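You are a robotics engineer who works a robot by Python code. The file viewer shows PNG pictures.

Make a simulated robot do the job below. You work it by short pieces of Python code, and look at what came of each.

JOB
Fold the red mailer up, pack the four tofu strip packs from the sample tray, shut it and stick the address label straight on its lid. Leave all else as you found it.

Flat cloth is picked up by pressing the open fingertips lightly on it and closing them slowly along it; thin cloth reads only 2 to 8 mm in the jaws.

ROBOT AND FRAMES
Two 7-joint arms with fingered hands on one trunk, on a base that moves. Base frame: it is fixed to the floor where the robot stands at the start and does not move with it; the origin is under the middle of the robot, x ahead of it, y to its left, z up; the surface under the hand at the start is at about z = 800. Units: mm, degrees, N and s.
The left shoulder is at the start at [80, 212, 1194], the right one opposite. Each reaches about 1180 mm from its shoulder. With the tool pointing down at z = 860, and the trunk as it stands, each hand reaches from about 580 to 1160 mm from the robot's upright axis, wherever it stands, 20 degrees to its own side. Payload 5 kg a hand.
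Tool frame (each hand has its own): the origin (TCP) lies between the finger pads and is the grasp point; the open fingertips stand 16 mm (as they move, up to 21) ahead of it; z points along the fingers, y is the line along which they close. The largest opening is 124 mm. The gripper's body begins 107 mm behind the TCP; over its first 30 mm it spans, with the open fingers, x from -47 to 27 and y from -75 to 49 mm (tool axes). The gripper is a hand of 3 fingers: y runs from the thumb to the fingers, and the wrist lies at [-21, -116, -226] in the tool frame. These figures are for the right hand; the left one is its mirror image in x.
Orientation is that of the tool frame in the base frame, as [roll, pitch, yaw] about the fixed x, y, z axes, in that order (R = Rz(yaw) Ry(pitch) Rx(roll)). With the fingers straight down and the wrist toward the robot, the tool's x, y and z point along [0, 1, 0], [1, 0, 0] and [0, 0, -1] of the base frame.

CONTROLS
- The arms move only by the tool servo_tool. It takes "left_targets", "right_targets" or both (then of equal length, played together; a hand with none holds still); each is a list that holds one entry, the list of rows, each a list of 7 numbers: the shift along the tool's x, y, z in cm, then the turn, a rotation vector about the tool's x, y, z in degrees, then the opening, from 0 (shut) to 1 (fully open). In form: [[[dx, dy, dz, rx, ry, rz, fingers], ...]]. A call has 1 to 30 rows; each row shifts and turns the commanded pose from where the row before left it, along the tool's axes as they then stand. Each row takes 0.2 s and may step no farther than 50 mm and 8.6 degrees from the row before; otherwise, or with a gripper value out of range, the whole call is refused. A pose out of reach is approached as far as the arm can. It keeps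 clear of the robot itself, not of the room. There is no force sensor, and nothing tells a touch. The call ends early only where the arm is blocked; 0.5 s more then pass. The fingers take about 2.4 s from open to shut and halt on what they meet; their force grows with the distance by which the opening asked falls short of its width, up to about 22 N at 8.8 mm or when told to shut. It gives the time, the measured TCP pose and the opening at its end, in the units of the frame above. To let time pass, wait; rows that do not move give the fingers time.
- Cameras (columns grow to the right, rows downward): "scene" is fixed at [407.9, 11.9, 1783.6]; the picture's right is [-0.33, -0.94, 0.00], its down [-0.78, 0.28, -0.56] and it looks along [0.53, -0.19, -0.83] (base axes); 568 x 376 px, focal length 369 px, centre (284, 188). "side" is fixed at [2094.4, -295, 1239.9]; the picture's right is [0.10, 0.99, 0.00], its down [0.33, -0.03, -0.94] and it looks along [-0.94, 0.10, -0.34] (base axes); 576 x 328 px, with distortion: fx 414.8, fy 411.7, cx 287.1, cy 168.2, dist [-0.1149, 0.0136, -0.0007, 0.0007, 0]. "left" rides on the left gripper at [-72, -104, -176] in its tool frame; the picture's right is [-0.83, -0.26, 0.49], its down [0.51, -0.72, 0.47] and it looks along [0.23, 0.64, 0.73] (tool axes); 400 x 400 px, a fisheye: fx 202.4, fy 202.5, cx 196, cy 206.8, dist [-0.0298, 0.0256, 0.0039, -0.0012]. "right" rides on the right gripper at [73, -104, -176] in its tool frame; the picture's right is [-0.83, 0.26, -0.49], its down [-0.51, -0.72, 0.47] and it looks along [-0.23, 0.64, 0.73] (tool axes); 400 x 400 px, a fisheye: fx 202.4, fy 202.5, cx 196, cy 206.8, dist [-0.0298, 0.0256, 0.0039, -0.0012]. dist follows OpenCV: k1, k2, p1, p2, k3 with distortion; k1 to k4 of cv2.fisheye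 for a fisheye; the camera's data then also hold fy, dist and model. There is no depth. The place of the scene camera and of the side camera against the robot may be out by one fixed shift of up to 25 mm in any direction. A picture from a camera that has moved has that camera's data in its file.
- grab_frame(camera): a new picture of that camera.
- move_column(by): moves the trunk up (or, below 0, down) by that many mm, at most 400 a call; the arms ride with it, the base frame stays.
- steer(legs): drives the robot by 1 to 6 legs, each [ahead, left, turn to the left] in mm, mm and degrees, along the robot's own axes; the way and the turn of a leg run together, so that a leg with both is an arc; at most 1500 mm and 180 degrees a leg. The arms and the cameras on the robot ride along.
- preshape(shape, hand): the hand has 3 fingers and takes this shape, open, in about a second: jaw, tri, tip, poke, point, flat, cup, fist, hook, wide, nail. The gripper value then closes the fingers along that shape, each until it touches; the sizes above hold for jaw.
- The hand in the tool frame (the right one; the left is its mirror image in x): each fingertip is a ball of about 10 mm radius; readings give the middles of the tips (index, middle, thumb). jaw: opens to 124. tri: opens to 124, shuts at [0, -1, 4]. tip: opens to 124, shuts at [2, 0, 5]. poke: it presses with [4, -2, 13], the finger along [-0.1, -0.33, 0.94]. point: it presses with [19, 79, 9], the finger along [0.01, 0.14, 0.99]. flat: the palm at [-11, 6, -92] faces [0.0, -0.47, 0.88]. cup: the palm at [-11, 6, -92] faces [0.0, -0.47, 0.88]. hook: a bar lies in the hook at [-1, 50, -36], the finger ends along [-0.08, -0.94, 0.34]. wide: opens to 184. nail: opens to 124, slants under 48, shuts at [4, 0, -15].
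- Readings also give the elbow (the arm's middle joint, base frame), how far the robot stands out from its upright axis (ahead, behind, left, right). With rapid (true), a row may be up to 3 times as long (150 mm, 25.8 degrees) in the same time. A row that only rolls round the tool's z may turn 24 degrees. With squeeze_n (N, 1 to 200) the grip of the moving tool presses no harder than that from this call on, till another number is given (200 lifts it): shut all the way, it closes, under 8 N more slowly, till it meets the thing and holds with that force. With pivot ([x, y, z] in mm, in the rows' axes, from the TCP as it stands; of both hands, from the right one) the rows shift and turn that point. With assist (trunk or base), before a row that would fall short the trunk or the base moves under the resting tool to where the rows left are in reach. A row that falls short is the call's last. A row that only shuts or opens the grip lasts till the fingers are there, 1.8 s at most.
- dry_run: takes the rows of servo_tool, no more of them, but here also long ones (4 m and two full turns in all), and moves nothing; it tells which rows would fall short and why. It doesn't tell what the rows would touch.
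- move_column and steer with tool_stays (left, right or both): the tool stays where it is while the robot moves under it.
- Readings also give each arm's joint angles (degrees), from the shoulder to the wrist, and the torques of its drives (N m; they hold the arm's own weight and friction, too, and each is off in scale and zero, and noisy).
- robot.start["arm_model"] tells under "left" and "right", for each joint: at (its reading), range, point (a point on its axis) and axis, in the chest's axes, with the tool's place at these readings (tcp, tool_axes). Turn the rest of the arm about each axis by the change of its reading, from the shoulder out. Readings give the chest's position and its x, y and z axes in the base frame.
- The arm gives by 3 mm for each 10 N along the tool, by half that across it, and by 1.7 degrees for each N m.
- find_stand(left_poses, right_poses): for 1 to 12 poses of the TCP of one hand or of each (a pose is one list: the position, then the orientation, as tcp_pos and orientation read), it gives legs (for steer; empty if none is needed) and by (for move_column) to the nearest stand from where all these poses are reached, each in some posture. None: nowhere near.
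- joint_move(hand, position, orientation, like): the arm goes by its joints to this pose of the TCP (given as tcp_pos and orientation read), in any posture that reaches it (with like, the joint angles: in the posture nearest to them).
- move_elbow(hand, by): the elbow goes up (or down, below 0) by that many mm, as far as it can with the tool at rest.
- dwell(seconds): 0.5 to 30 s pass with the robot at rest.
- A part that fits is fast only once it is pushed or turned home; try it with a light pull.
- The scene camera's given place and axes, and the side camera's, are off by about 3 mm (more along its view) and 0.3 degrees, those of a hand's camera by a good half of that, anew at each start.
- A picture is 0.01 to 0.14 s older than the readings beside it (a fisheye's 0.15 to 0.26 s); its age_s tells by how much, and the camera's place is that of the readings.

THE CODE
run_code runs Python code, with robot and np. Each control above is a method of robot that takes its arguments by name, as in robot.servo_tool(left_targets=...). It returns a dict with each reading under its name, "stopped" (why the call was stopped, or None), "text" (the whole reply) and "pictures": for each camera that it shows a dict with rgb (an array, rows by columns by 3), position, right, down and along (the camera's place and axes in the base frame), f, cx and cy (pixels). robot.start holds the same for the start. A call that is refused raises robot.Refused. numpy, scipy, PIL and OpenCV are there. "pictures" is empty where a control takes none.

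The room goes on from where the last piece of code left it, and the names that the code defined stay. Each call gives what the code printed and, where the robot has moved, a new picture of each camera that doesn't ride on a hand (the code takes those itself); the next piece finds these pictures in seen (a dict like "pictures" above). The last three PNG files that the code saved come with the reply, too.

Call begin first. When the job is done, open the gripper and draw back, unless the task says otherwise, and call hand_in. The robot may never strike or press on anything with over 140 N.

Request:
begin()

```text
The code runs in /workdir/runs/start0.
clock: 0.0
left_tcp_pos: [690.8, 237.7, 962.7]
left_orientation: [179.9, 0.1, 90.0]
left_gripper_width: 123.5
left_shape: jaw
left_fingertips: [[-9.7, 71.2, 3.7], [15.9, 70.7, 5.5], [0.6, -71.4, 2.0]]
left_joint angles: [62.5, 25.1, -9.7, 123.8, 25.7, -111.9, 23.0]
left_joint torques: [34.12, 11.11, 7.15, 7.44, -0.39, 1.24, 0.05]
left_elbow: [344.9, 410.9, 845.5]
right_tcp_pos: [606.6, -336.7, 1060.7]
right_orientation: [179.9, 0.0, 90.0]
right_gripper_width: 123.7
right_shape: jaw
right_fingertips: [[9.0, 70.3, 4.7], [-15.3, 72.6, 5.0], [0.0, -72.2, 2.2]]
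right_joint angles: [72.6, 68.2, -20.7, 131.5, -116.0, 93.7, -134.4]
right_joint torques: [23.39, 18.63, 13.31, -0.25, -0.82, -0.94, -0.01]
right_elbow: [233.5, -650.9, 1076.7]
trunk travel left (down, up): [-389.0, 175.0]
robot x, y, heading: [-1.4, -0.6, -0.0]
stands out: [787.0, 274.0, 494.0, 746.0]
chest position: [62.6, 0.2, 1204.4]
chest axes: [[0.8624, 0.0, -0.5063], [0.0, 1.0, 0.0], [0.5063, 0.0, 0.8624]]
at 0 s; pictures: scene, side
```

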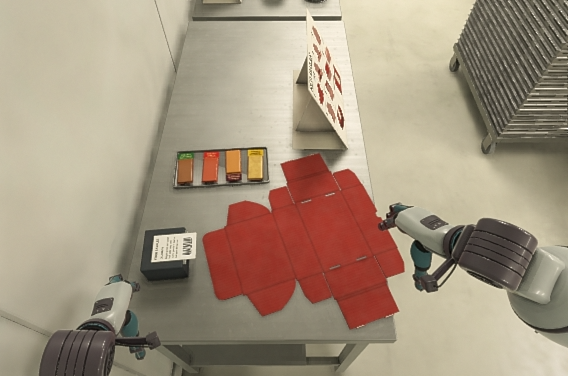

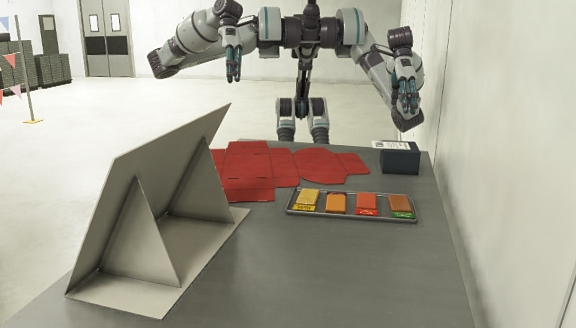

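```python
import cv2, json, time
from PIL import Image
print(robot.start.keys())
for k,v in robot.start.items():
    if k not in ('pictures','text'): print(k, v)
for k,p in robot.start['pictures'].items():
    print(k,{a:b for a,b in p.items() if a!='rgb'})
def save(img,name,s=1,crop=None):
    if crop is not None:
        x0,y0,x1,y1=crop; img=img[y0:y1,x0:x1]
    if s!=1: img=cv2.resize(img,None,fx=s,fy=s,interpolation=cv2.INTER_CUBIC)
    Image.fromarray(img).save(name)
P=robot.start['pictures']
save(P['scene']['rgb'],'a.png',4,(130,130,430,350))
save(P['side']['rgb'],'b.png',4,(180,100,450,260))
```

```text
dict_keys(['stopped', 'text', 'clock', 'left_tcp_pos', 'left_orientation', 'left_gripper_width', 'left_shape', 'left_fingertips', 'left_joint angles', 'left_joint torques', 'left_elbow', 'right_tcp_pos', 'right_orientation', 'right_gripper_width', 'right_shape', 'right_fingertips', 'right_joint angles', 'right_joint torques', 'right_elbow', 'trunk travel left (down, up)', 'robot x, y, heading', 'stands out', 'chest position', 'chest axes', 'pictures', 'arm_model'])
stopped None
clock 0.0
left_tcp_pos [690.8, 237.7, 962.7]
left_orientation [179.9, 0.1, 90.0]
left_gripper_width 123.5
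left_shape jaw
left_fingertips [[-9.7, 71.2, 3.7], [15.9, 70.7, 5.5], [0.6, -71.4, 2.0]]
left_joint angles [62.5, 25.1, -9.7, 123.8, 25.7, -111.9, 23.0]
left_joint torques [34.12, 11.11, 7.15, 7.44, -0.39, 1.24, 0.05]
left_elbow [344.9, 410.9, 845.5]
right_tcp_pos [606.6, -336.7, 1060.7]
right_orientation [179.9, 0.0, 90.0]
right_gripper_width 123.7
right_shape jaw
right_fingertips [[9.0, 70.3, 4.7], [-15.3, 72.6, 5.0], [0.0, -72.2, 2.2]]
right_joint angles [72.6, 68.2, -20.7, 131.5, -116.0, 93.7, -134.4]
right_joint torques [23.39, 18.63, 13.31, -0.25, -0.82, -0.94, -0.01]
right_elbow [233.5, -650.9, 1076.7]
trunk travel left (down, up) [-389.0, 175.0]
robot x, y, heading [-1.4, -0.6, -0.0]
stands out [787.0, 274.0, 494.0, 746.0]
chest position [62.6, 0.2, 1204.4]
chest axes [[0.8624, 0.0, -0.5063], [0.0, 1.0, 0.0], [0.5063, 0.0, 0.8624]]
arm_model {'left': {'at': [62.49, 25.13, -9.67, 123.76, 25.72, -111.86, 23.0], 'range': [[-66.0, 170.0], [-23.0, 147.0], [-147.0, 147.0], [2.0, 144.0], [-164.0, 164.0], [-115.0, 115.0], [-172.0, 172.0]], 'point': [[20.0, 127.9, 0.0], [20.0, 211.7, 0.0], [135.2, 272.7, -60.0], [422.8, 409.4, -169.8], [455.0, 367.8, -33.8], [450.4, 259.0, 246.0], [501.2, 259.0, 224.8]], 'axis': [[0.0, -1.0, 0.0], [0.4618, 0.0, 0.887], [-0.803, -0.4246, 0.4181], [0.2937, -0.8925, -0.3424], [0.0151, 0.3625, -0.9319], [-0.1502, -0.9206, -0.3605], [-0.9231, 0.0, 0.3847]], 'slides': [False, False, False, False, False, False, False], 'tcp': [664.4, 237.6, 110.0], 'tool_axes': [[-0.0001, 1.0, -0.0003], [0.8627, 0.0003, 0.5057], [0.5057, -0.0002, -0.8627]]}, 'right': {'at': [72.62, 68.17, -20.66, 131.46, -116.01, 93.7, -134.41], 'range': [[-66.0, 170.0], [-23.0, 147.0], [-147.0, 147.0], [2.0, 144.0], [-164.0, 164.0], [-115.0, 115.0], [-172.0, 172.0]], 'point': [[20.0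, -128.0, 0.0], [20.0, -211.7, 0.0], [70.9, -345.0, -15.9], [211.0, -651.1, -24.6], [264.1, -572.2, 86.0], [326.8, -358.2, 287.0], [377.6, -358.2, 265.9]], 'axis': [[0.0, -1.0, 0.0], [-0.2986, 0.0, -0.9544], [0.3549, -0.9283, -0.111], [-0.7237, -0.3479, 0.596], [0.2087, 0.7129, 0.6695], [-0.2739, 0.6998, -0.6598], [0.9234, -0.0003, -0.3838]], 'slides': [False, False, False, False, False, False, False], 'tcp': [540.9, -336.9, 151.2], 'tool_axes': [[0.0003, 1.0, -0.0002], [0.8622, -0.0002, 0.5065], [0.5065, -0.0003, -0.8622]]}}
scene {'position': array([ 407.9,   11.9, 1783.6]), 'right': array([-0.3341, -0.9425,  0.    ]), 'down': array([-0.7779,  0.2757, -0.5646]), 'along': array([ 0.5322, -0.1886, -0.8253]), 'f': 369.4, 'cx': 284.0, 'cy': 188.0, 'age_s': 0.079}
right {'position': array([ 501.9, -263. , 1238.3]), 'right': array([ 0.2605, -0.83  ,  0.493 ]), 'down': array([-0.7226, -0.5063, -0.4705]), 'along': array([ 0.6402, -0.2338, -0.7318]), 'f': 202.4, 'cx': 196.0, 'cy': 206.8, 'fy': 202.5, 'dist': array([-0.0298,  0.0256,  0.0039, -0.0012]), 'model': 'fisheye', 'age_s': 0.18}
left {'position': array([ 585.6,  164.7, 1139.9]), 'right': array([-0.2612, -0.8308, -0.4915]), 'down': array([-0.7218,  0.5061, -0.4721]), 'along': array([ 0.641 ,  0.2315, -0.7318]), 'f': 202.4, 'cx': 196.0, 'cy': 206.8, 'fy': 202.5, 'dist': array([-0.0298,  0.0256,  0.0039, -0.0012]), 'model': 'fisheye', 'age_s': 0.223}
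side {'position': array([2094.4, -295. , 1239.9]), 'right': array([0.1038, 0.9946, 0.    ]), 'down': array([ 0.334 , -0.0348, -0.9419]), 'along': array([-0.9368,  0.0977, -0.3358]), 'f': 414.8, 'cx': 287.1, 'cy': 168.2, 'fy': 411.7, 'dist': array([-0.1149,  0.0136, -0.0007,  0.0007,  0.    ]), 'model': 'radial', 'age_s': 0.054}
at 0 s; pictures: a.png, b.png
```

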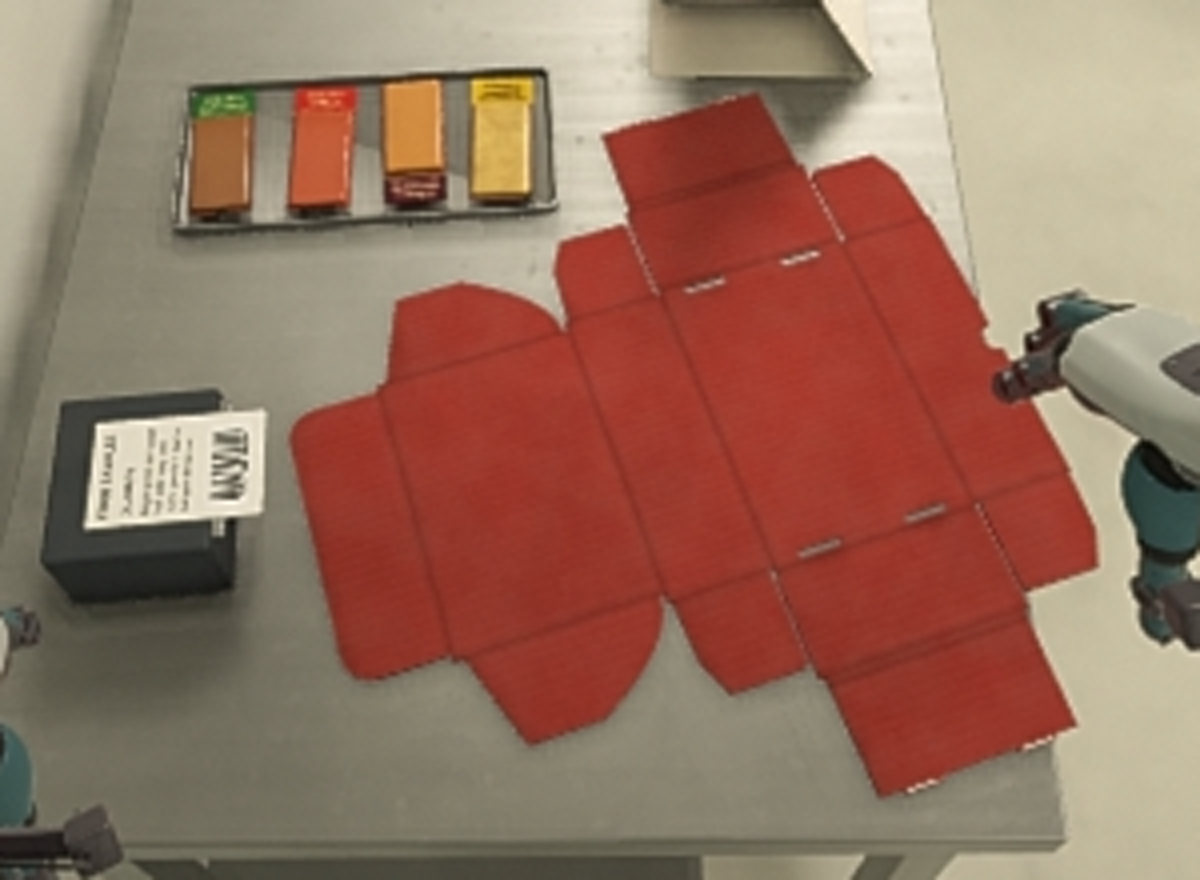

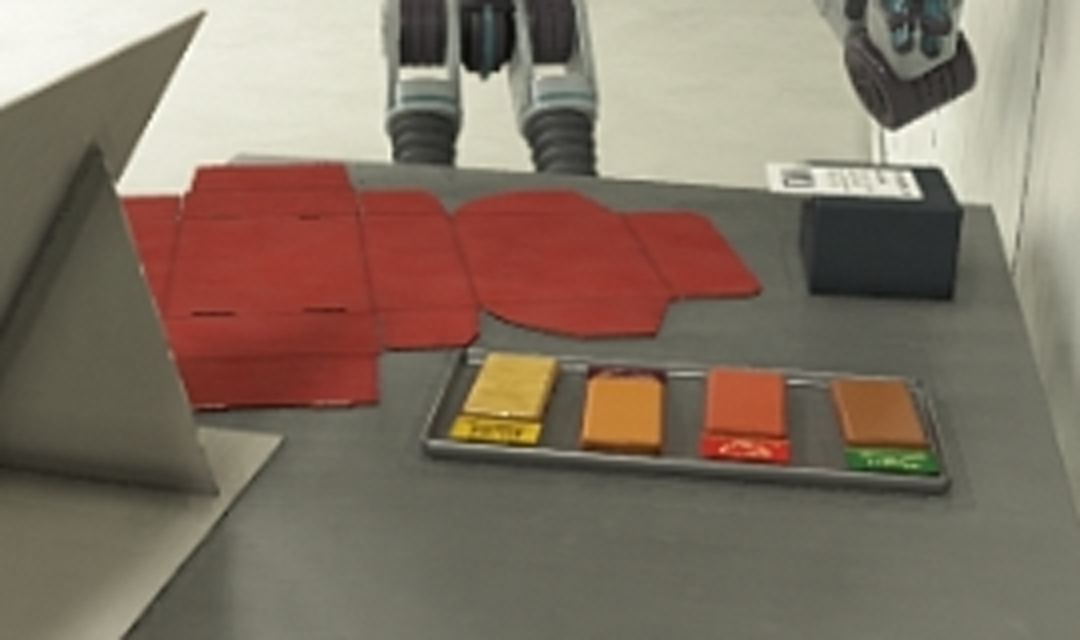

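```python
from scipy.spatial.transform import Rotation as Rot
np.set_printoptions(precision=1,suppress=True,linewidth=160)
def proj(cam,X):
    X=np.asarray(X,float); d=X-cam['position']
    x=d@cam['right']; y=d@cam['down']; z=d@cam['along']
    m=cam.get('model',None); fx=cam['f']; fy=cam.get('fy',fx)
    if m=='fisheye':
        r=np.hypot(x,y); th=np.arctan2(r,z); k=cam['dist']
        td=th*(1+k[0]*th**2+k[1]*th**4+k[2]*th**6+k[3]*th**8)
        s=td/np.maximum(r,1e-9); u=x*s; v=y*s
    else:
        z=np.maximum(z,1e-3); u=x/z; v=y/z
        if m=='radial':
            k=cam['dist']; r2=u*u+v*v; g=1+k[0]*r2+k[1]*r2**2+k[4]*r2**3
            u,v=u*g+2*k[2]*u*v+k[3]*(r2+2*u*u), v*g+k[2]*(r2+2*v*v)+2*k[3]*u*v
    return np.stack([cam['cx']+fx*u,cam['cy']+fy*v],-1)
def ray(cam,px):
    fx=cam['f']; fy=cam.get('fy',fx); m=cam.get('model',None)
    u=(px[0]-cam['cx'])/fx; v=(px[1]-cam['cy'])/fy
    if m=='fisheye':
        td=np.hypot(u,v); th=td; k=cam['dist']
        for i in range(20): th=td/(1+k[0]*th**2+k[1]*th**4+k[2]*th**6+k[3]*th**8)
        d=np.array([u/td*np.sin(th),v/td*np.sin(th),np.cos(th)])
    else:
        if m=='radial':
            K=np.array([[fx,0,cam['cx']],[0,fy,cam['cy']],[0,0,1]])
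            u,v=cv2.undistortPoints(np.array([[px]],float),K,np.array(cam['dist']))[0,0]
        d=np.array([u,v,1.])
    d=d[0]*cam['right']+d[1]*cam['down']+d[2]*cam['along']
    return d/np.linalg.norm(d)
def onz(cam,px,z):
    d=ray(cam,px); return cam['position']+d*(z-cam['position'][2])/d[2]
def tri(obs):
    A=np.zeros((3,3)); b=np.zeros(3)
    for cam,px in obs:
        d=ray(cam,px); M=np.eye(3)-np.outer(d,d); A+=M; b+=M@cam['position']
    X=np.linalg.solve(A,b)
    return X,[float(np.linalg.norm(proj(c,X)-np.array(p))) for c,p in obs]
def ortho(cam,xr,yr,z,s=1.5,grid=50):
    # picture: up = +x, left=+y
    xs=np.arange(xr[1],xr[0],-1/s); ys=np.arange(yr[1],yr[0],-1/s)
    Y,X=np.meshgrid(ys,xs); W=np.stack([X,Y,np.full_like(X,z)],-1)
    uv=proj(cam,W).astype(np.float32)
    im=cv2.remap(cam['rgb'],uv[...,0],uv[...,1],cv2.INTER_CUBIC).copy()
    if grid:
        ov=im.copy()
        for x in np.arange(np.ceil(xr[0]/grid)*grid,xr[1],grid):
            r=int((xr[1]-x)*s); cv2.line(ov,(0,r),(im.shape[1],r),(0,255,255),1); cv2.putText(im,str(int(x)),(2,r-2),0,0.4,(0,0,255),1);cv2.putText(ov,str(int(x)),(2,r-2),0,0.4,(0,0,255),1)
        for y in np.arange(np.ceil(yr[0]/grid)*grid,yr[1],grid):
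            c=int((yr[1]-y)*s); cv2.line(ov,(c,0),(c,im.shape[0]),(0,255,255),1); cv2.putText(im,str(int(y)),(c+2,12),0,0.4,(0,0,255),1);cv2.putText(ov,str(int(y)),(c+2,12),0,0.4,(0,0,255),1)
        im=cv2.addWeighted(im,0.75,ov,0.25,0)
    return im
save(ortho(P['scene'],(450,1350),(-600,350),800,1.2),'a.png')
save(np.hstack([P['left']['rgb'],P['right']['rgb']]),'b.png',2)
save(ortho(P['side'],(450,1350),(-600,350),800,1.2),'c.png')
```

```text
at 0 s; pictures: a.png, b.png, c.png
```

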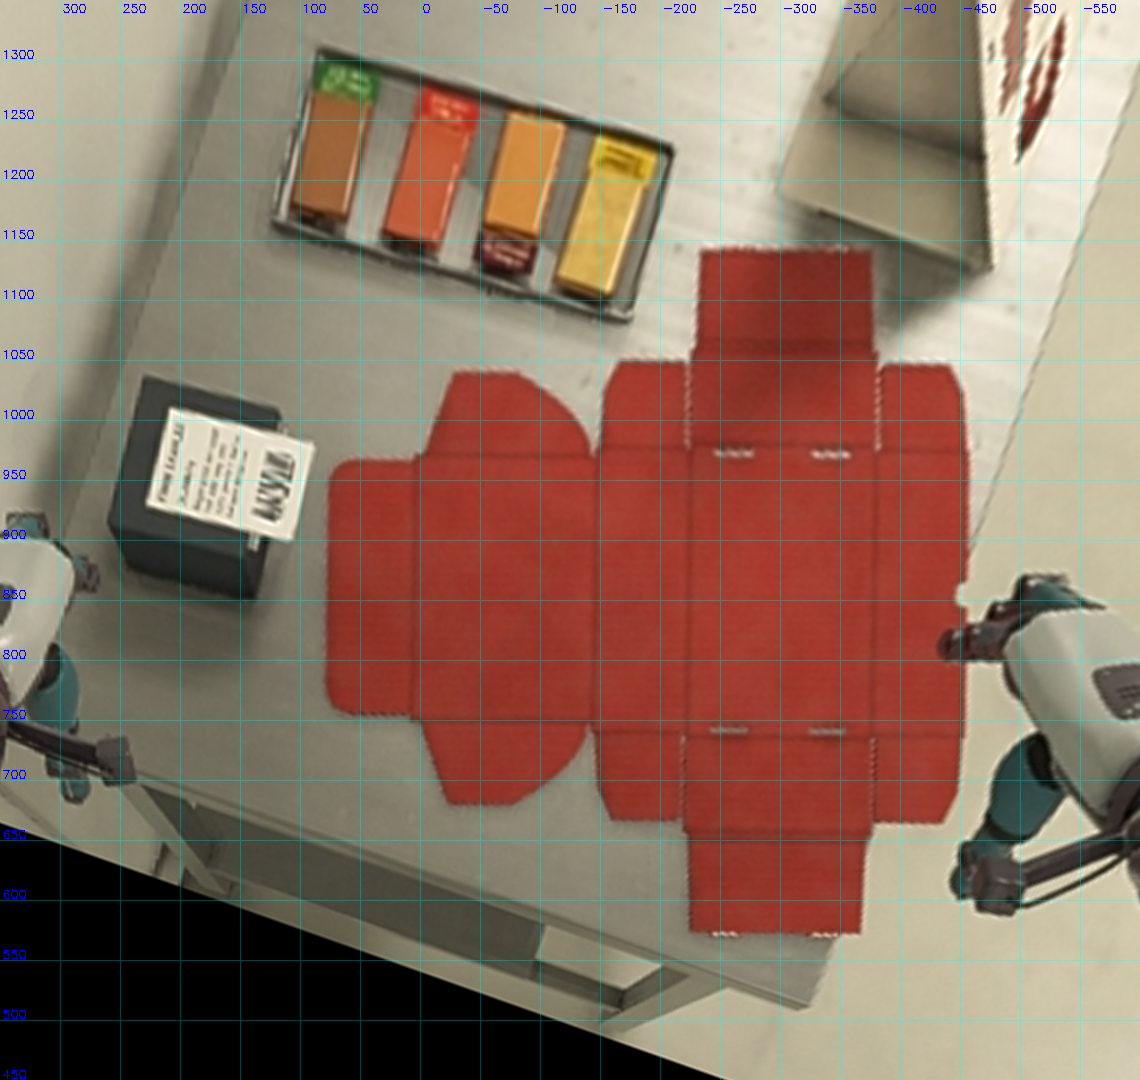

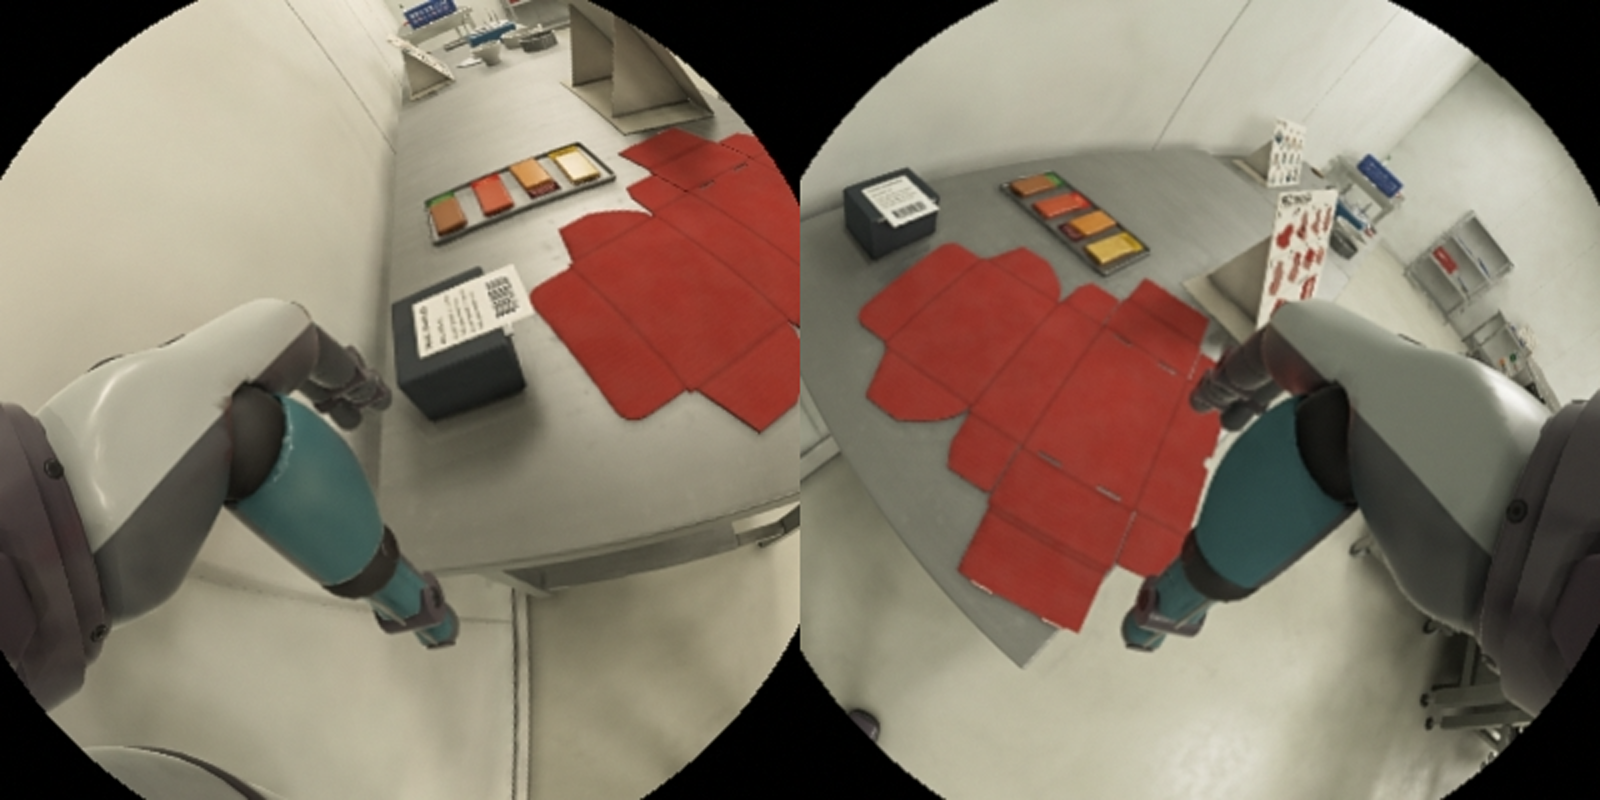

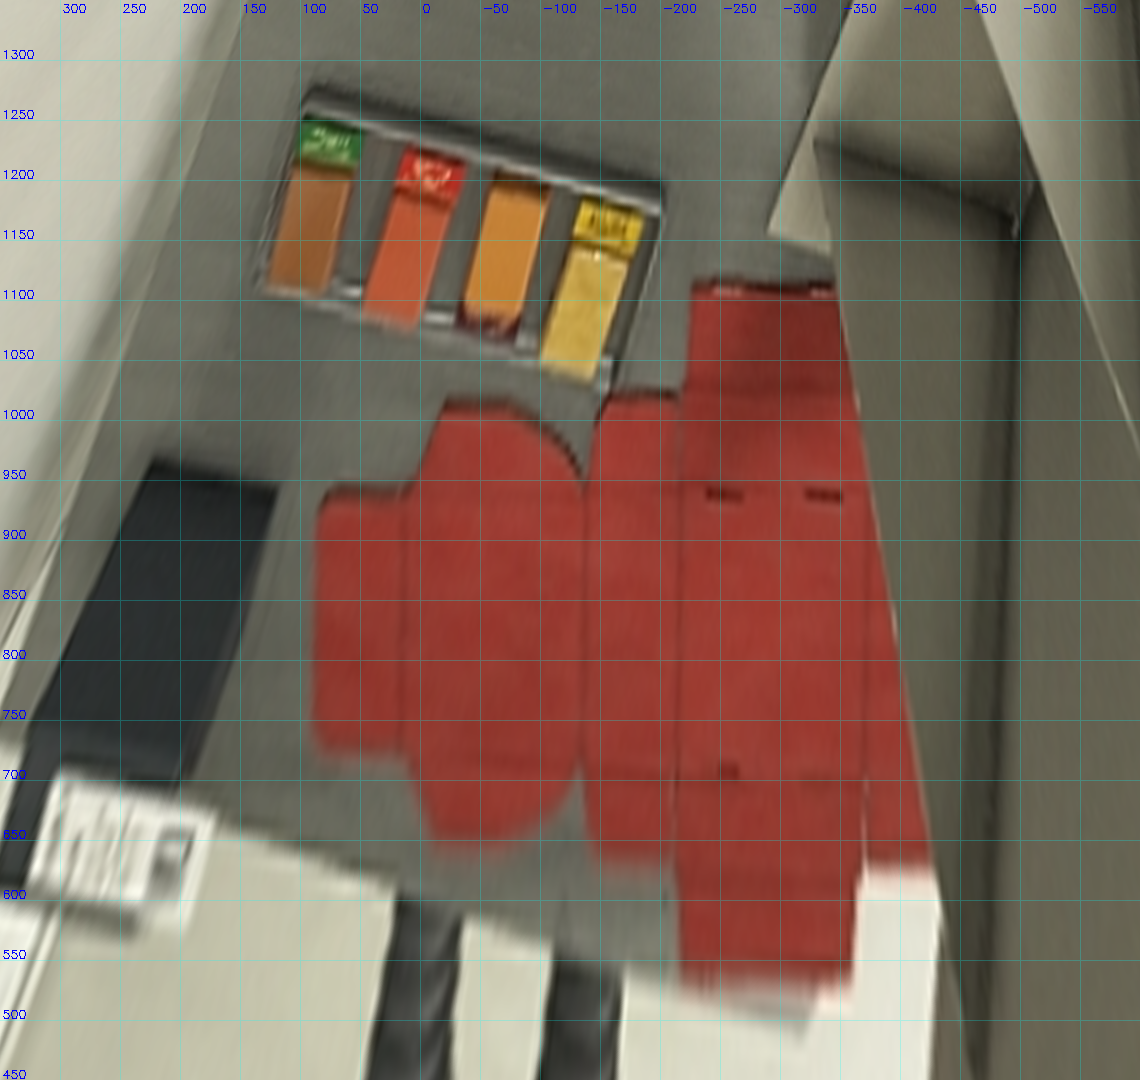

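```python
S={'r':robot.start}
def Rm(o): return Rot.from_euler('xyz',o,degrees=True).as_matrix()
def eul(R): return Rot.from_matrix(R).as_euler('xyz',degrees=True)
def meas(h): r=S['r']; return np.array(r[h+'_tcp_pos'],float),Rm(r[h+'_orientation'])
CMD={h:list(meas(h)) for h in ('left','right')}
GR={'left':1.0,'right':1.0}
CAMT={}
for h in ('left','right'):
    p,R=meas(h); c=P[h]
    CAMT[h]=(R.T@(c['position']-p), R.T@np.stack([c['right'],c['down'],c['along']],1))
    print(h,CAMT[h][0],np.round(CAMT[h][1],3).tolist())
def rows_for(p0,R0,g0,wps,step=30,astep=7.5):
    rows=[]; p,R,g=p0.copy(),R0.copy(),g0
    for (p1,R1,g1) in wps:
        p1=np.array(p1,float); rv=Rot.from_matrix(R.T@R1).as_rotvec()
        n=max(1,int(np.ceil(max(np.linalg.norm(p1-p)/step,np.degrees(np.linalg.norm(rv))/astep)-1e-6)))
        ps,Rs,gs=p.copy(),R.copy(),g
        for i in range(1,n+1):
            pn=ps+(p1-ps)*i/n; Rn=Rs@Rot.from_rotvec(rv*i/n).as_matrix()
            d=R.T@(pn-p)/10; w=np.degrees(Rot.from_matrix(R.T@Rn).as_rotvec())
            g=gs+(g1-gs)*i/n
            rows.append([*map(float,d),*map(float,w),float(np.clip(g,0,1))]); p,R=pn,Rn
    return rows
def campose(h,cpos,target,up=(0,0,1),roll=0):
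    a=np.array(target,float)-cpos; a/=np.linalg.norm(a)
    r=np.cross(a,up); r/=np.linalg.norm(r); d=np.cross(a,r)
    Rc=np.stack([r,d,a],1)@Rot.from_euler('z',roll,degrees=True).as_matrix()
    R=Rc@CAMT[h][1].T; U,_,V=np.linalg.svd(R); R=U@V
    return np.array(cpos,float)-R@CAMT[h][0],R
def dry(h,wps):
    rows=rows_for(*CMD[h],GR[h],wps,step=200,astep=40)
    r=robot.dry_run(**{h+'_targets':[rows]}); return r['text']
for cp in ([1000,-780,1120],[900,-750,1150]):
  for roll in (0,30,-30):
    p,R=campose('right',np.array(cp,float),[1320,-520,850],roll=roll)
    print(cp,roll,p,eul(R)); print(dry('right',[(p,R,1)]))
```

```text
left [ -73.3 -104.9 -177.3] [[-0.83, 0.507, 0.233], [-0.262, -0.723, 0.64], [0.492, 0.47, 0.733]]
right [  73.7 -104.4 -177.8] [[-0.83, -0.506, -0.234], [0.261, -0.723, 0.639], [-0.493, 0.469, 0.733]]
[1000, -780, 1120] 0 [1120.4 -683.3  964.8] [162.2 -33.5 123.5]
right hand would fall short: row 2, 3, 4 (row 2: joint 7 at its end (1 is at the shoulder); short by 66.0 mm and 5.0 degrees; no clear posture reaches the last pose from here; it does with the base 212.0 mm ahead and -212.0 to the left and the trunk moved by -150.0; with assist the robot looks for a place from which the rows are in reach)
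right fingertips at the last pose, as now bent (base frame): [[1179.0, -648.0, 984.0], [1191.0, -664.0, 970.0], [1056.0, -710.0, 944.0]]
[1000, -780, 1120] 30 [1108.5 -663.7  969.5] [173.1 -57.4  98.8]
right hand would fall short: row 3, 4 (row 3: joint 7 at its end (1 is at the shoulder); short by 145.0 mm and 14.0 degrees; no clear posture reaches the last pose from here; it does with the base 212.0 mm ahead and -212.0 to the left; with assist the robot looks for a place from which the rows are in reach)
right fingertips at the last pose, as now bent (base frame): [[1178.0, -652.0, 979.0], [1181.0, -665.0, 957.0], [1036.0, -666.0, 963.0]]
[1000, -780, 1120] -30 [1137.4 -698.5  970.3] [163.3  -8.5 139.7]
right hand would fall short: row 2, 3, 4 (row 2: joint 7 at its end (1 is at the shoulder); short by 109.0 mm and 8.0 degrees; no clear posture reaches the last pose from here; it does with the base 450.0 mm ahead and 0.0 to the left; with assist the robot looks for a place from which the rows are in reach)
right fingertips at the last pose, as now bent (base frame): [[1177.0, -642.0, 987.0], [1196.0, -657.0, 983.0], [1090.0, -749.0, 947.0]]
[900, -750, 1150] 0 [1038.6 -675.1  998. ] [160.8 -33.6 113.8]
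right hand would fall short: row 2, 3 (row 2: joint 7 at its end (1 is at the shoulder); short by 104.0 mm and 8.0 degrees; no clear posture reaches the last pose from here; it does with the base 141.0 mm ahead and -141.0 to the left and the trunk moved by -150.0; with assist the robot looks for a place from which the rows are in reach)
right fingertips at the last pose, as now bent (base frame): [[1102.0, -651.0, 1019.0], [1111.0, -669.0, 1004.0], [971.0, -690.0, 976.0]]
[900, -750, 1150] 30 [1030.3 -653.7 1002.7] [171.2 -57.9  90. ]
right hand would fall short: row 2, 3 (row 2: joint 7 at its end (1 is at the shoulder); short by 11.0 mm and 1.0 degrees; no clear posture reaches the last pose from here; it does with the base 141.0 mm ahead and -141.0 to the left; with assist the robot looks for a place from which the rows are in reach)
right fingertips at the last pose, as now bent (base frame): [[1101.0, -655.0, 1013.0], [1102.0, -668.0, 992.0], [959.0, -643.0, 995.0]]
[900, -750, 1150] -30 [1052.4 -693.2 1003.5] [162.2  -8.3 129.5]
right hand would fall short: row 2, 3 (row 2: joint 7 at its end (1 is at the shoulder); short by 163.0 mm and 12.0 degrees; no clear posture reaches the last pose from here; it does with the base 300.0 mm ahead and 0.0 to the left; with assist the robot looks for a place from which the rows are in reach)
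right fingertips at the last pose, as now bent (base frame): [[1101.0, -645.0, 1022.0], [1118.0, -663.0, 1018.0], [997.0, -734.0, 979.0]]
at 0 s; pictures: scene, side
```

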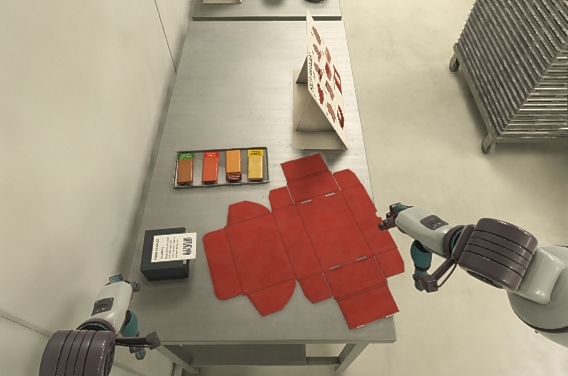

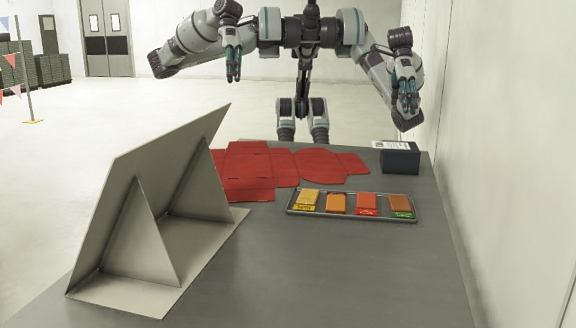

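```python
AM=robot.start['arm_model']
def _prep(h):
    m=AM[h]; ax=np.array(m['axis'],float); ax/=np.linalg.norm(ax,axis=1)[:,None]
    T=np.array(m['tool_axes'],float).T; U,_,V=np.linalg.svd(T); T=U@V
    return dict(at=np.array(m['at']),rng=np.array(m['range']),pt=np.array(m['point'],float),ax=ax,tcp=np.array(m['tcp'],float),T=T)
ARM={h:_prep(h) for h in AM}
def rod(a,t):
    K=np.array([[0,-a[2],a[1]],[a[2],0,-a[0]],[-a[1],a[0],0]]); return np.eye(3)+np.sin(t)*K+(1-np.cos(t))*K@K
def chest():
    r=S['r']; C=np.array(r['chest axes'],float).T; U,_,V=np.linalg.svd(C); return np.array(r['chest position'],float),U@V
def fk(h,q,ch=None):
    m=ARM[h]; cp,C=ch if ch is not None else chest()
    R=C.copy(); t=cp.copy(); pts=[]; axs=[]
    for i in range(7):
        pts.append(R@m['pt'][i]+t); axs.append(R@m['ax'][i])
        Ri=rod(m['ax'][i],np.radians(q[i]-m['at'][i])); t=t+R@(m['pt'][i]-Ri@m['pt'][i]); R=R@Ri
    return R@m['tcp']+t,R@m['T'],np.array(pts),np.array(axs)
for h in ARM:
    p,R,pts,axs=fk(h,S['r'][h+'_joint angles']); print(h,p,eul(R)); print(pts); print(R.T@axs[6]*100, R.T@(pts[6]-p),R.T@(pts[5]-p))
sc=P['scene']
for px in [(455,70),(487,152),(540,140),(568,120)]: print(px,onz(sc,px,0))
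for px in [(397,340),(342,20),(190,20),(140,290)]: print(px,onz(sc,px,800))
save(P['right']['rgb'],'a.png',6,(210,50,320,190))
save(P['side']['rgb'],'b.png',3,(120,0,460,200))
save(P['scene']['rgb'],'c.png',6,(280,0,380,160))
```

```text
left [691.  237.4 963. ] [-180.   -0.   90.]
[[  79.8  128.1 1194.3]
 [  79.8  211.9 1194.3]
 [ 148.9  272.8 1084.2]
 [ 341.4  409.4  843.9]
 [ 437.9  367.7  944.9]
 [ 575.3  258.8 1188.6]
 [ 608.4  258.8 1144.6]]
[ -0.  -60.2 -79.9] [  21.4  -82.7 -181.6] [  21.4 -115.8 -225.6]
right [ 605.2 -336.6 1060.5] [-180.     0.1   90. ]
[[  79.8 -127.8 1194.3]
 [  79.8 -211.5 1194.3]
 [ 115.6 -344.8 1154.8]
 [ 231.9 -651.  1076.5]
 [ 333.7 -572.  1144.8]
 [ 489.6 -357.8 1286.1]
 [ 522.6 -357.8 1242.2]]
[ 0.  60.2 79.9] [ -21.4  -82.7 -181.6] [ -21.4 -115.8 -225.5]
(455, 70) [ 2139.2 -1959.8     0. ]
(487, 152) [ 1390.6 -1686.3    -0. ]
(540, 140) [ 1360.8 -2069.8     0. ]
(568, 120) [ 1442.7 -2371.5     0. ]
(397, 340) [ 510.1 -326.1  800. ]
(342, 20) [1850.  -787.3  800. ]
(190, 20) [2087.8 -116.4  800. ]
(140, 290) [856.6 267.5 800. ]
at 0 s; pictures: a.png, b.png, c.png
```

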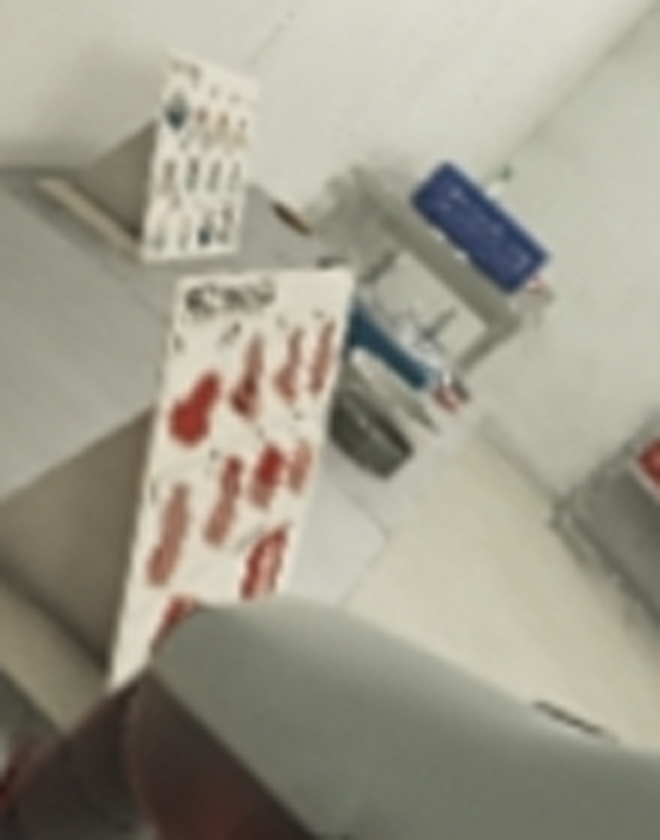

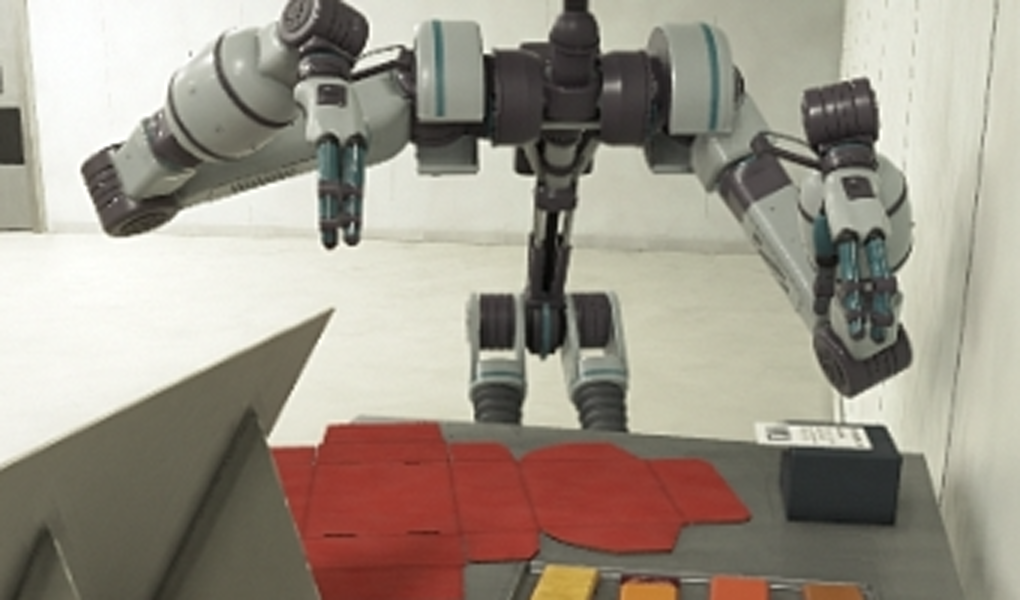

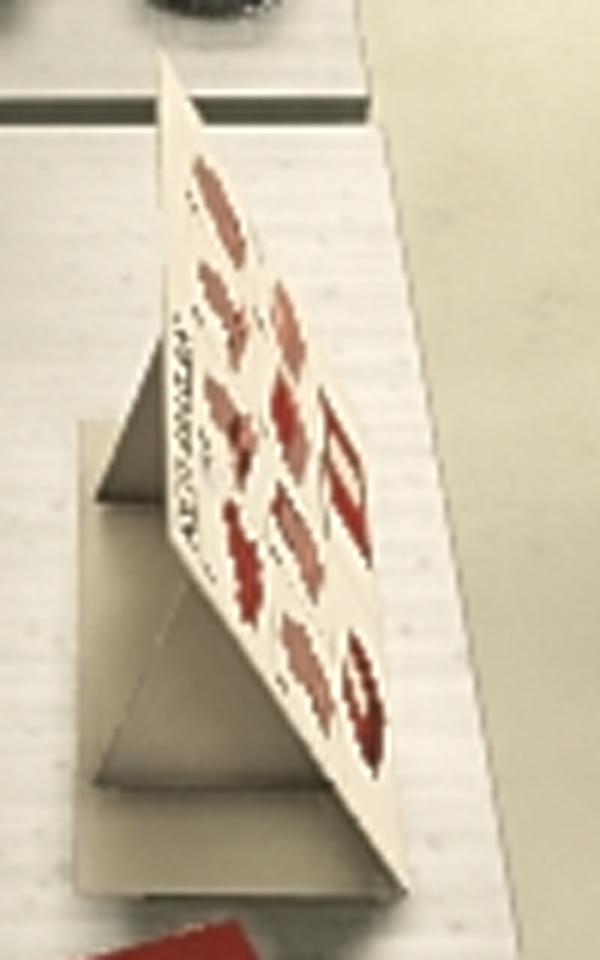

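```python
def ik(h,p,R,q0,ch=None,it=60):
    m=ARM[h]; ch=ch if ch is not None else chest(); q=np.array(q0,float); lo,hi=m['rng'][:,0]+2,m['rng'][:,1]-2
    for k in range(it):
        pp,RR,pts,axs=fk(h,q,ch)
        e=np.r_[(p-pp)/300,Rot.from_matrix(R@RR.T).as_rotvec()]
        if np.linalg.norm(e)<1e-3: break
        J=np.vstack([np.cross(axs,pp-pts).T/300,axs.T])
        w=np.ones(7)
        for _ in range(3):
            Jw=J*w; dq=np.degrees(w*(Jw.T@np.linalg.solve(Jw@Jw.T+0.003*np.eye(6),e)))
            bad=((q<=lo+1e-6)&(dq<0))|((q>=hi-1e-6)&(dq>0))
            if not bad.any(): break
            w[bad]=0
        dq*=min(1,20/max(np.abs(dq).max(),1e-9)); q=np.clip(q+dq,lo,hi)
    return q,np.linalg.norm(e)
def iks(h,p,R,n=30,ch=None,seed=0):
    m=ARM[h]; rs=np.random.RandomState(seed); out=[]
    for i in range(n):
        q,e=ik(h,np.array(p,float),R,m['rng'][:,0]+rs.rand(7)*(m['rng'][:,1]-m['rng'][:,0]),ch)
        if e<3e-3:
            mg=np.min(np.minimum(q-m['rng'][:,0],m['rng'][:,1]-q)); out.append((mg,q,fk(h,q,ch)[2][3]))
    out.sort(key=lambda a:-a[0]); return out
def upd(r):
    S['r']=r
    if r.get('stopped'): print('STOPPED:',r['stopped'])
    return r
def st(hs=('left','right')):
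    r=S['r']
    for h in hs: print(h,np.array(r[h+'_tcp_pos']),np.array(r[h+'_orientation']),'w',r[h+'_gripper_width'],r[h+'_shape'],'q',np.array(r[h+'_joint angles']),'el',np.array(r[h+'_elbow']))
def go(left=None,right=None,step=30,astep=7.5,sync=True,quiet=False,**kw):
    """waypoints (p,R,g); None entries keep the previous value"""
    plans={}; ends={}
    for h,w in (('left',left),('right',right)):
        if w is None: continue
        if isinstance(w,tuple): w=[w]
        if sync is True or (isinstance(sync,(tuple,list)) and h in sync): CMD[h]=list(meas(h))
        p,R=CMD[h]; g=GR[h]; ww=[]
        for a in w:
            a=tuple(a)+(None,)*(3-len(a))
            p=p if a[0] is None else np.array(a[0],float); R=R if a[1] is None else a[1]; g=g if a[2] is None else a[2]; ww.append((p,R,g))
        plans[h]=rows_for(*CMD[h],GR[h],ww,step,astep); ends[h]=ww[-1]
    n=max(len(v) for v in plans.values())
    for h in plans: plans[h]+=[[0,0,0,0,0,0,plans[h][-1][6]]]*(n-len(plans[h]))
    ok=True
    for i in range(0,n,30):
        r=upd(robot.servo_tool(**{h+'_targets':[v[i:i+30]] for h,v in plans.items()},**kw))
        if r.get('stopped') or 'short' in r['text']:
            print('\n'.join(l for l in r['text'].split('\n') if 'short' in l or 'block' in l)); ok=False; break
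    for h in plans:
        GR[h]=plans[h][min(i+29,n-1)][6]
        CMD[h]=[ends[h][0],ends[h][1]] if ok else list(meas(h))
        p,R=meas(h); e=p-ends[h][0]; ea=np.degrees(np.linalg.norm(Rot.from_matrix(R.T@ends[h][1]).as_rotvec()))
        if not quiet or not ok: print(h,'at',p,'err',e,'ang %.1f'%ea,'w',S['r'][h+'_gripper_width'],'q',np.round(S['r'][h+'_joint angles']))
    return ok
def cam(c):
    r=robot.grab_frame(camera=c); return r['pictures'][c]
D=Rm([180,0,90])
go(right=([760,-330,1000],D),left=([780,60,1020],D))
print(S['r']['text'])
L1=cam('left'); R1=cam('right')
save(np.hstack([L1['rgb'],R1['rgb']]),'a.png',2)
```

```text
STOPPED: stopped in row 3 (left hand): the arm was blocked; the commanded pose is now the measured one
stopped in row 3 (left hand): the arm was blocked; the commanded pose is now the measured one
left at [704.9 203.1 970.9] err [-75.1 143.1 -49.1] ang 0.6 w 123.8 q [  66.   24.  -15.  122.   26. -112.   27.]
right at [ 638.  -336.4 1046.6] err [-122.    -6.4   46.6] ang 0.2 w 124.1 q [  74.   65.  -24.  128. -119.   93. -136.]
clock: 1.8
left_tcp_pos: [704.9, 203.1, 970.9]
left_orientation: [-179.5, 0.2, 89.7]
left_gripper_width: 123.8
left_shape: jaw
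left_fingertips: [[-9.7, 71.2, 3.7], [15.6, 72.2, 5.0], [0.6, -71.4, 2.0]]
left_joint angles: [66.1, 24.4, -14.6, 121.7, 25.6, -112.2, 26.6]
left_joint torques: [36.21, 10.0, 8.3, 7.93, -0.42, 1.08, 0.03]
left_elbow: [364.4, 400.9, 860.4]
right_tcp_pos: [638.0, -336.4, 1046.6]
right_orientation: [-179.9, -0.2, 89.9]
right_gripper_width: 124.1
right_shape: jaw
right_fingertips: [[9.0, 70.3, 4.7], [-15.3, 72.6, 5.0], [0.0, -72.2, 2.2]]
right_joint angles: [74.1, 64.8, -23.6, 127.5, -119.0, 93.3, -136.4]
right_joint torques: [23.84, 17.98, 14.65, 0.24, -0.77, -1.06, 0.02]
right_elbow: [252.7, -639.5, 1060.5]
left joints allow a turn about the tool's z of: [220.0, -110.0]
right joints allow a turn about the tool's z of: [310.0, -30.0]
trunk travel left (down, up): [-389.0, 174.0]
robot x, y, heading: [-1.3, -0.6, -0.0]
stands out: [802.0, 274.0, 485.0, 735.0]
chest position: [62.5, -0.5, 1205.0]
chest axes: [[0.8627, -0.0004, -0.5057], [0.0007, 1.0, 0.0004], [0.5057, -0.0007, 0.8627]]
stopped in row 3 (left hand): the arm was blocked; the commanded pose is now the measured one
at 2 s; pictures: scene, side, a.png
```

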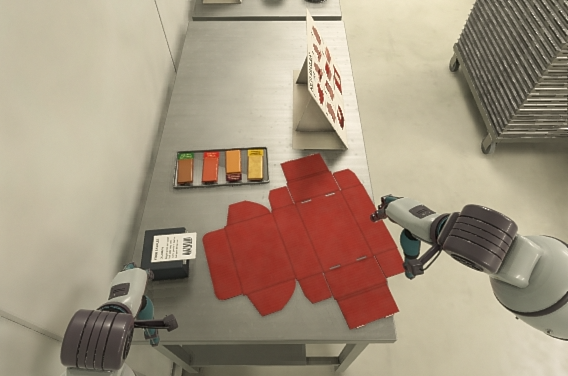

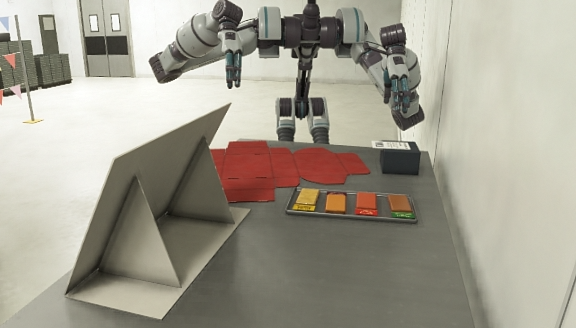

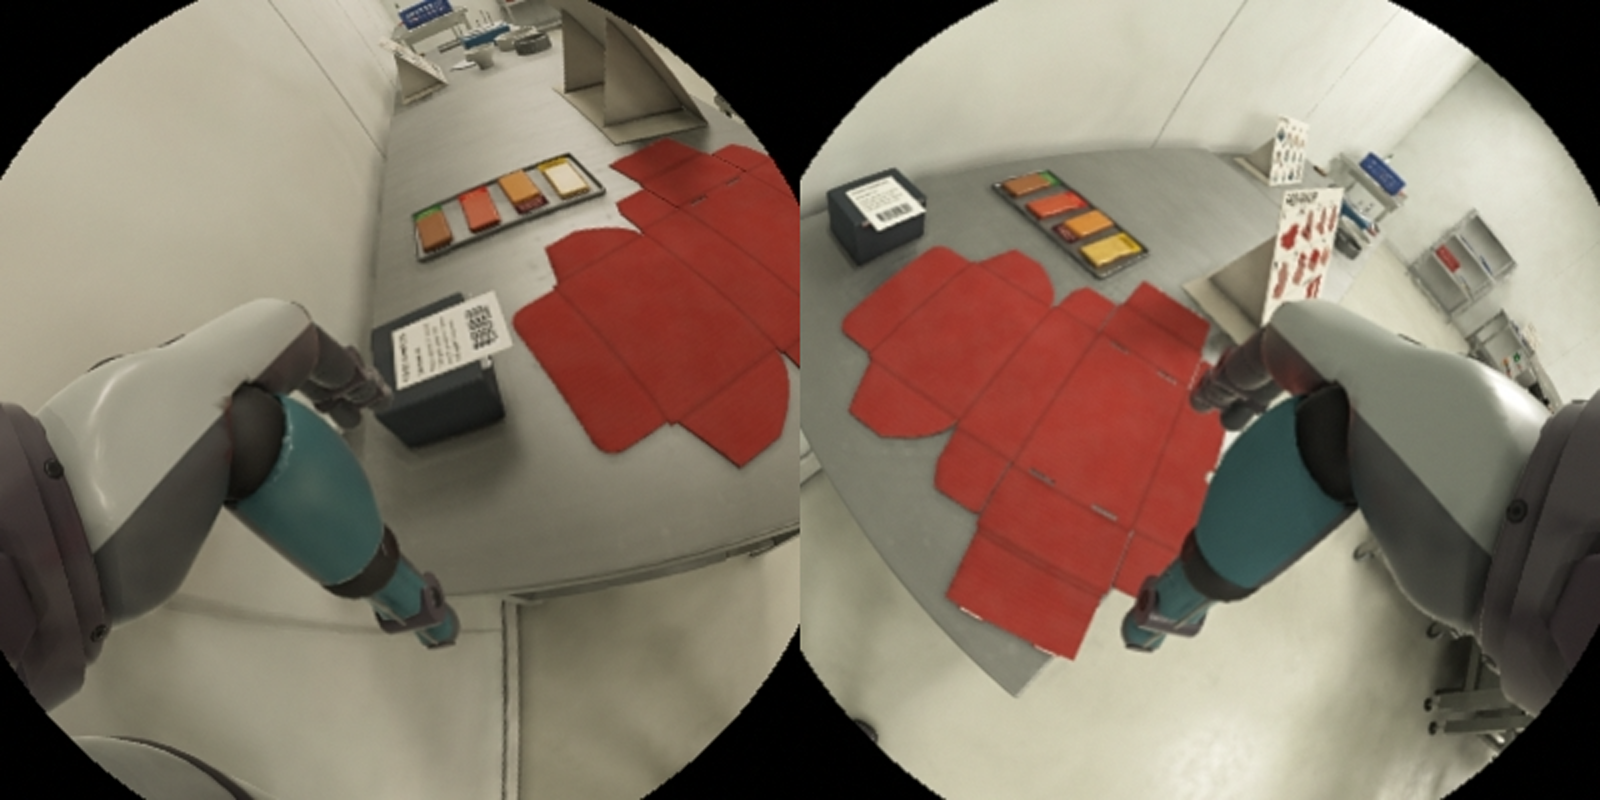

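```python
for px in [(255,305),(257,350),(254,395)]: print(px,onz(L1,px,0))
for px in [(263,300),(264,350),(262,395)]: print(px,onz(P['left'],px,0))
# wall/floor line in side camera
for px in [(406,100),(410,140)]: print(px,onz(P['side'],px,0))
save(seen['side']['rgb'],'a.png',5,(330,10,480,180))
save(seen['scene']['rgb'],'b.png',4,(0,200,250,376))
```

```text
(255, 305) [748.5 363.5   0. ]
(257, 350) [497.8 444.9   0. ]
(254, 395) [241.3 548.3   0. ]
(263, 300) [749.2 345.    0. ]
(264, 350) [478.8 440.9   0. ]
(262, 395) [226.1 535.8   0. ]
(406, 100) [-4613.7  2436.8     0. ]
(410, 140) [-2160.2  1527.      0. ]
at 2 s; pictures: a.png, b.png
```

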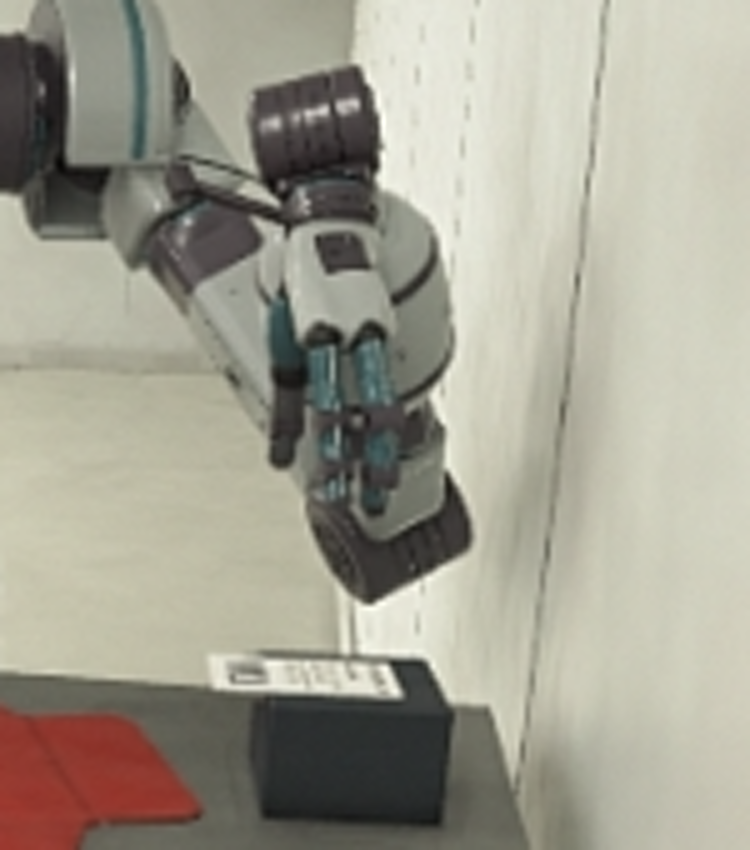

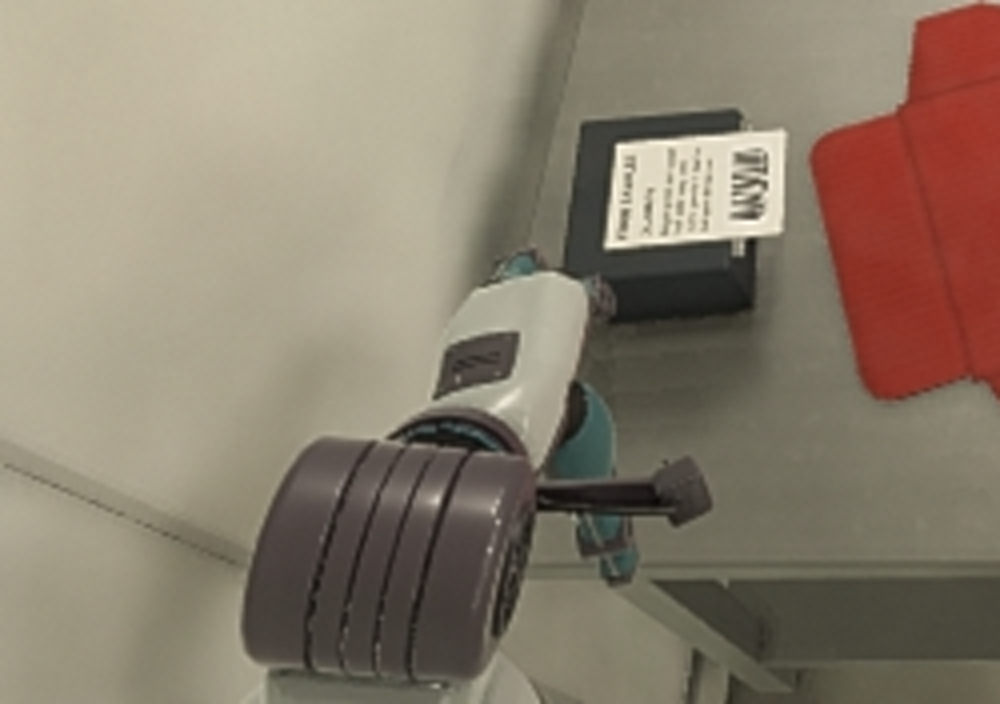

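```python
upd(robot.steer(legs=[[-150,-250,0]]))
st(); print(S['r']['robot x, y, heading'])
L2=cam('left'); R2=cam('right')
save(np.hstack([L2['rgb'],R2['rgb']]),'a.png',2)
```

```text
left [555.2 -46.  971.5] [-179.5    0.2   89.7] w 123.8 jaw q [  66.2   24.4  -14.7  121.7   25.5 -112.2   26.6] el [216.6 150.8 859.3]
right [ 487.4 -587.6 1046.5] [-179.9   -0.2   89.9] w 124.1 jaw q [  74.1   64.8  -23.6  127.5 -119.    93.3 -136.4] el [ 104.1 -888.4 1062.4]
[-150.8, -251.8, 0.2]
at 5 s; pictures: scene, side, a.png
```

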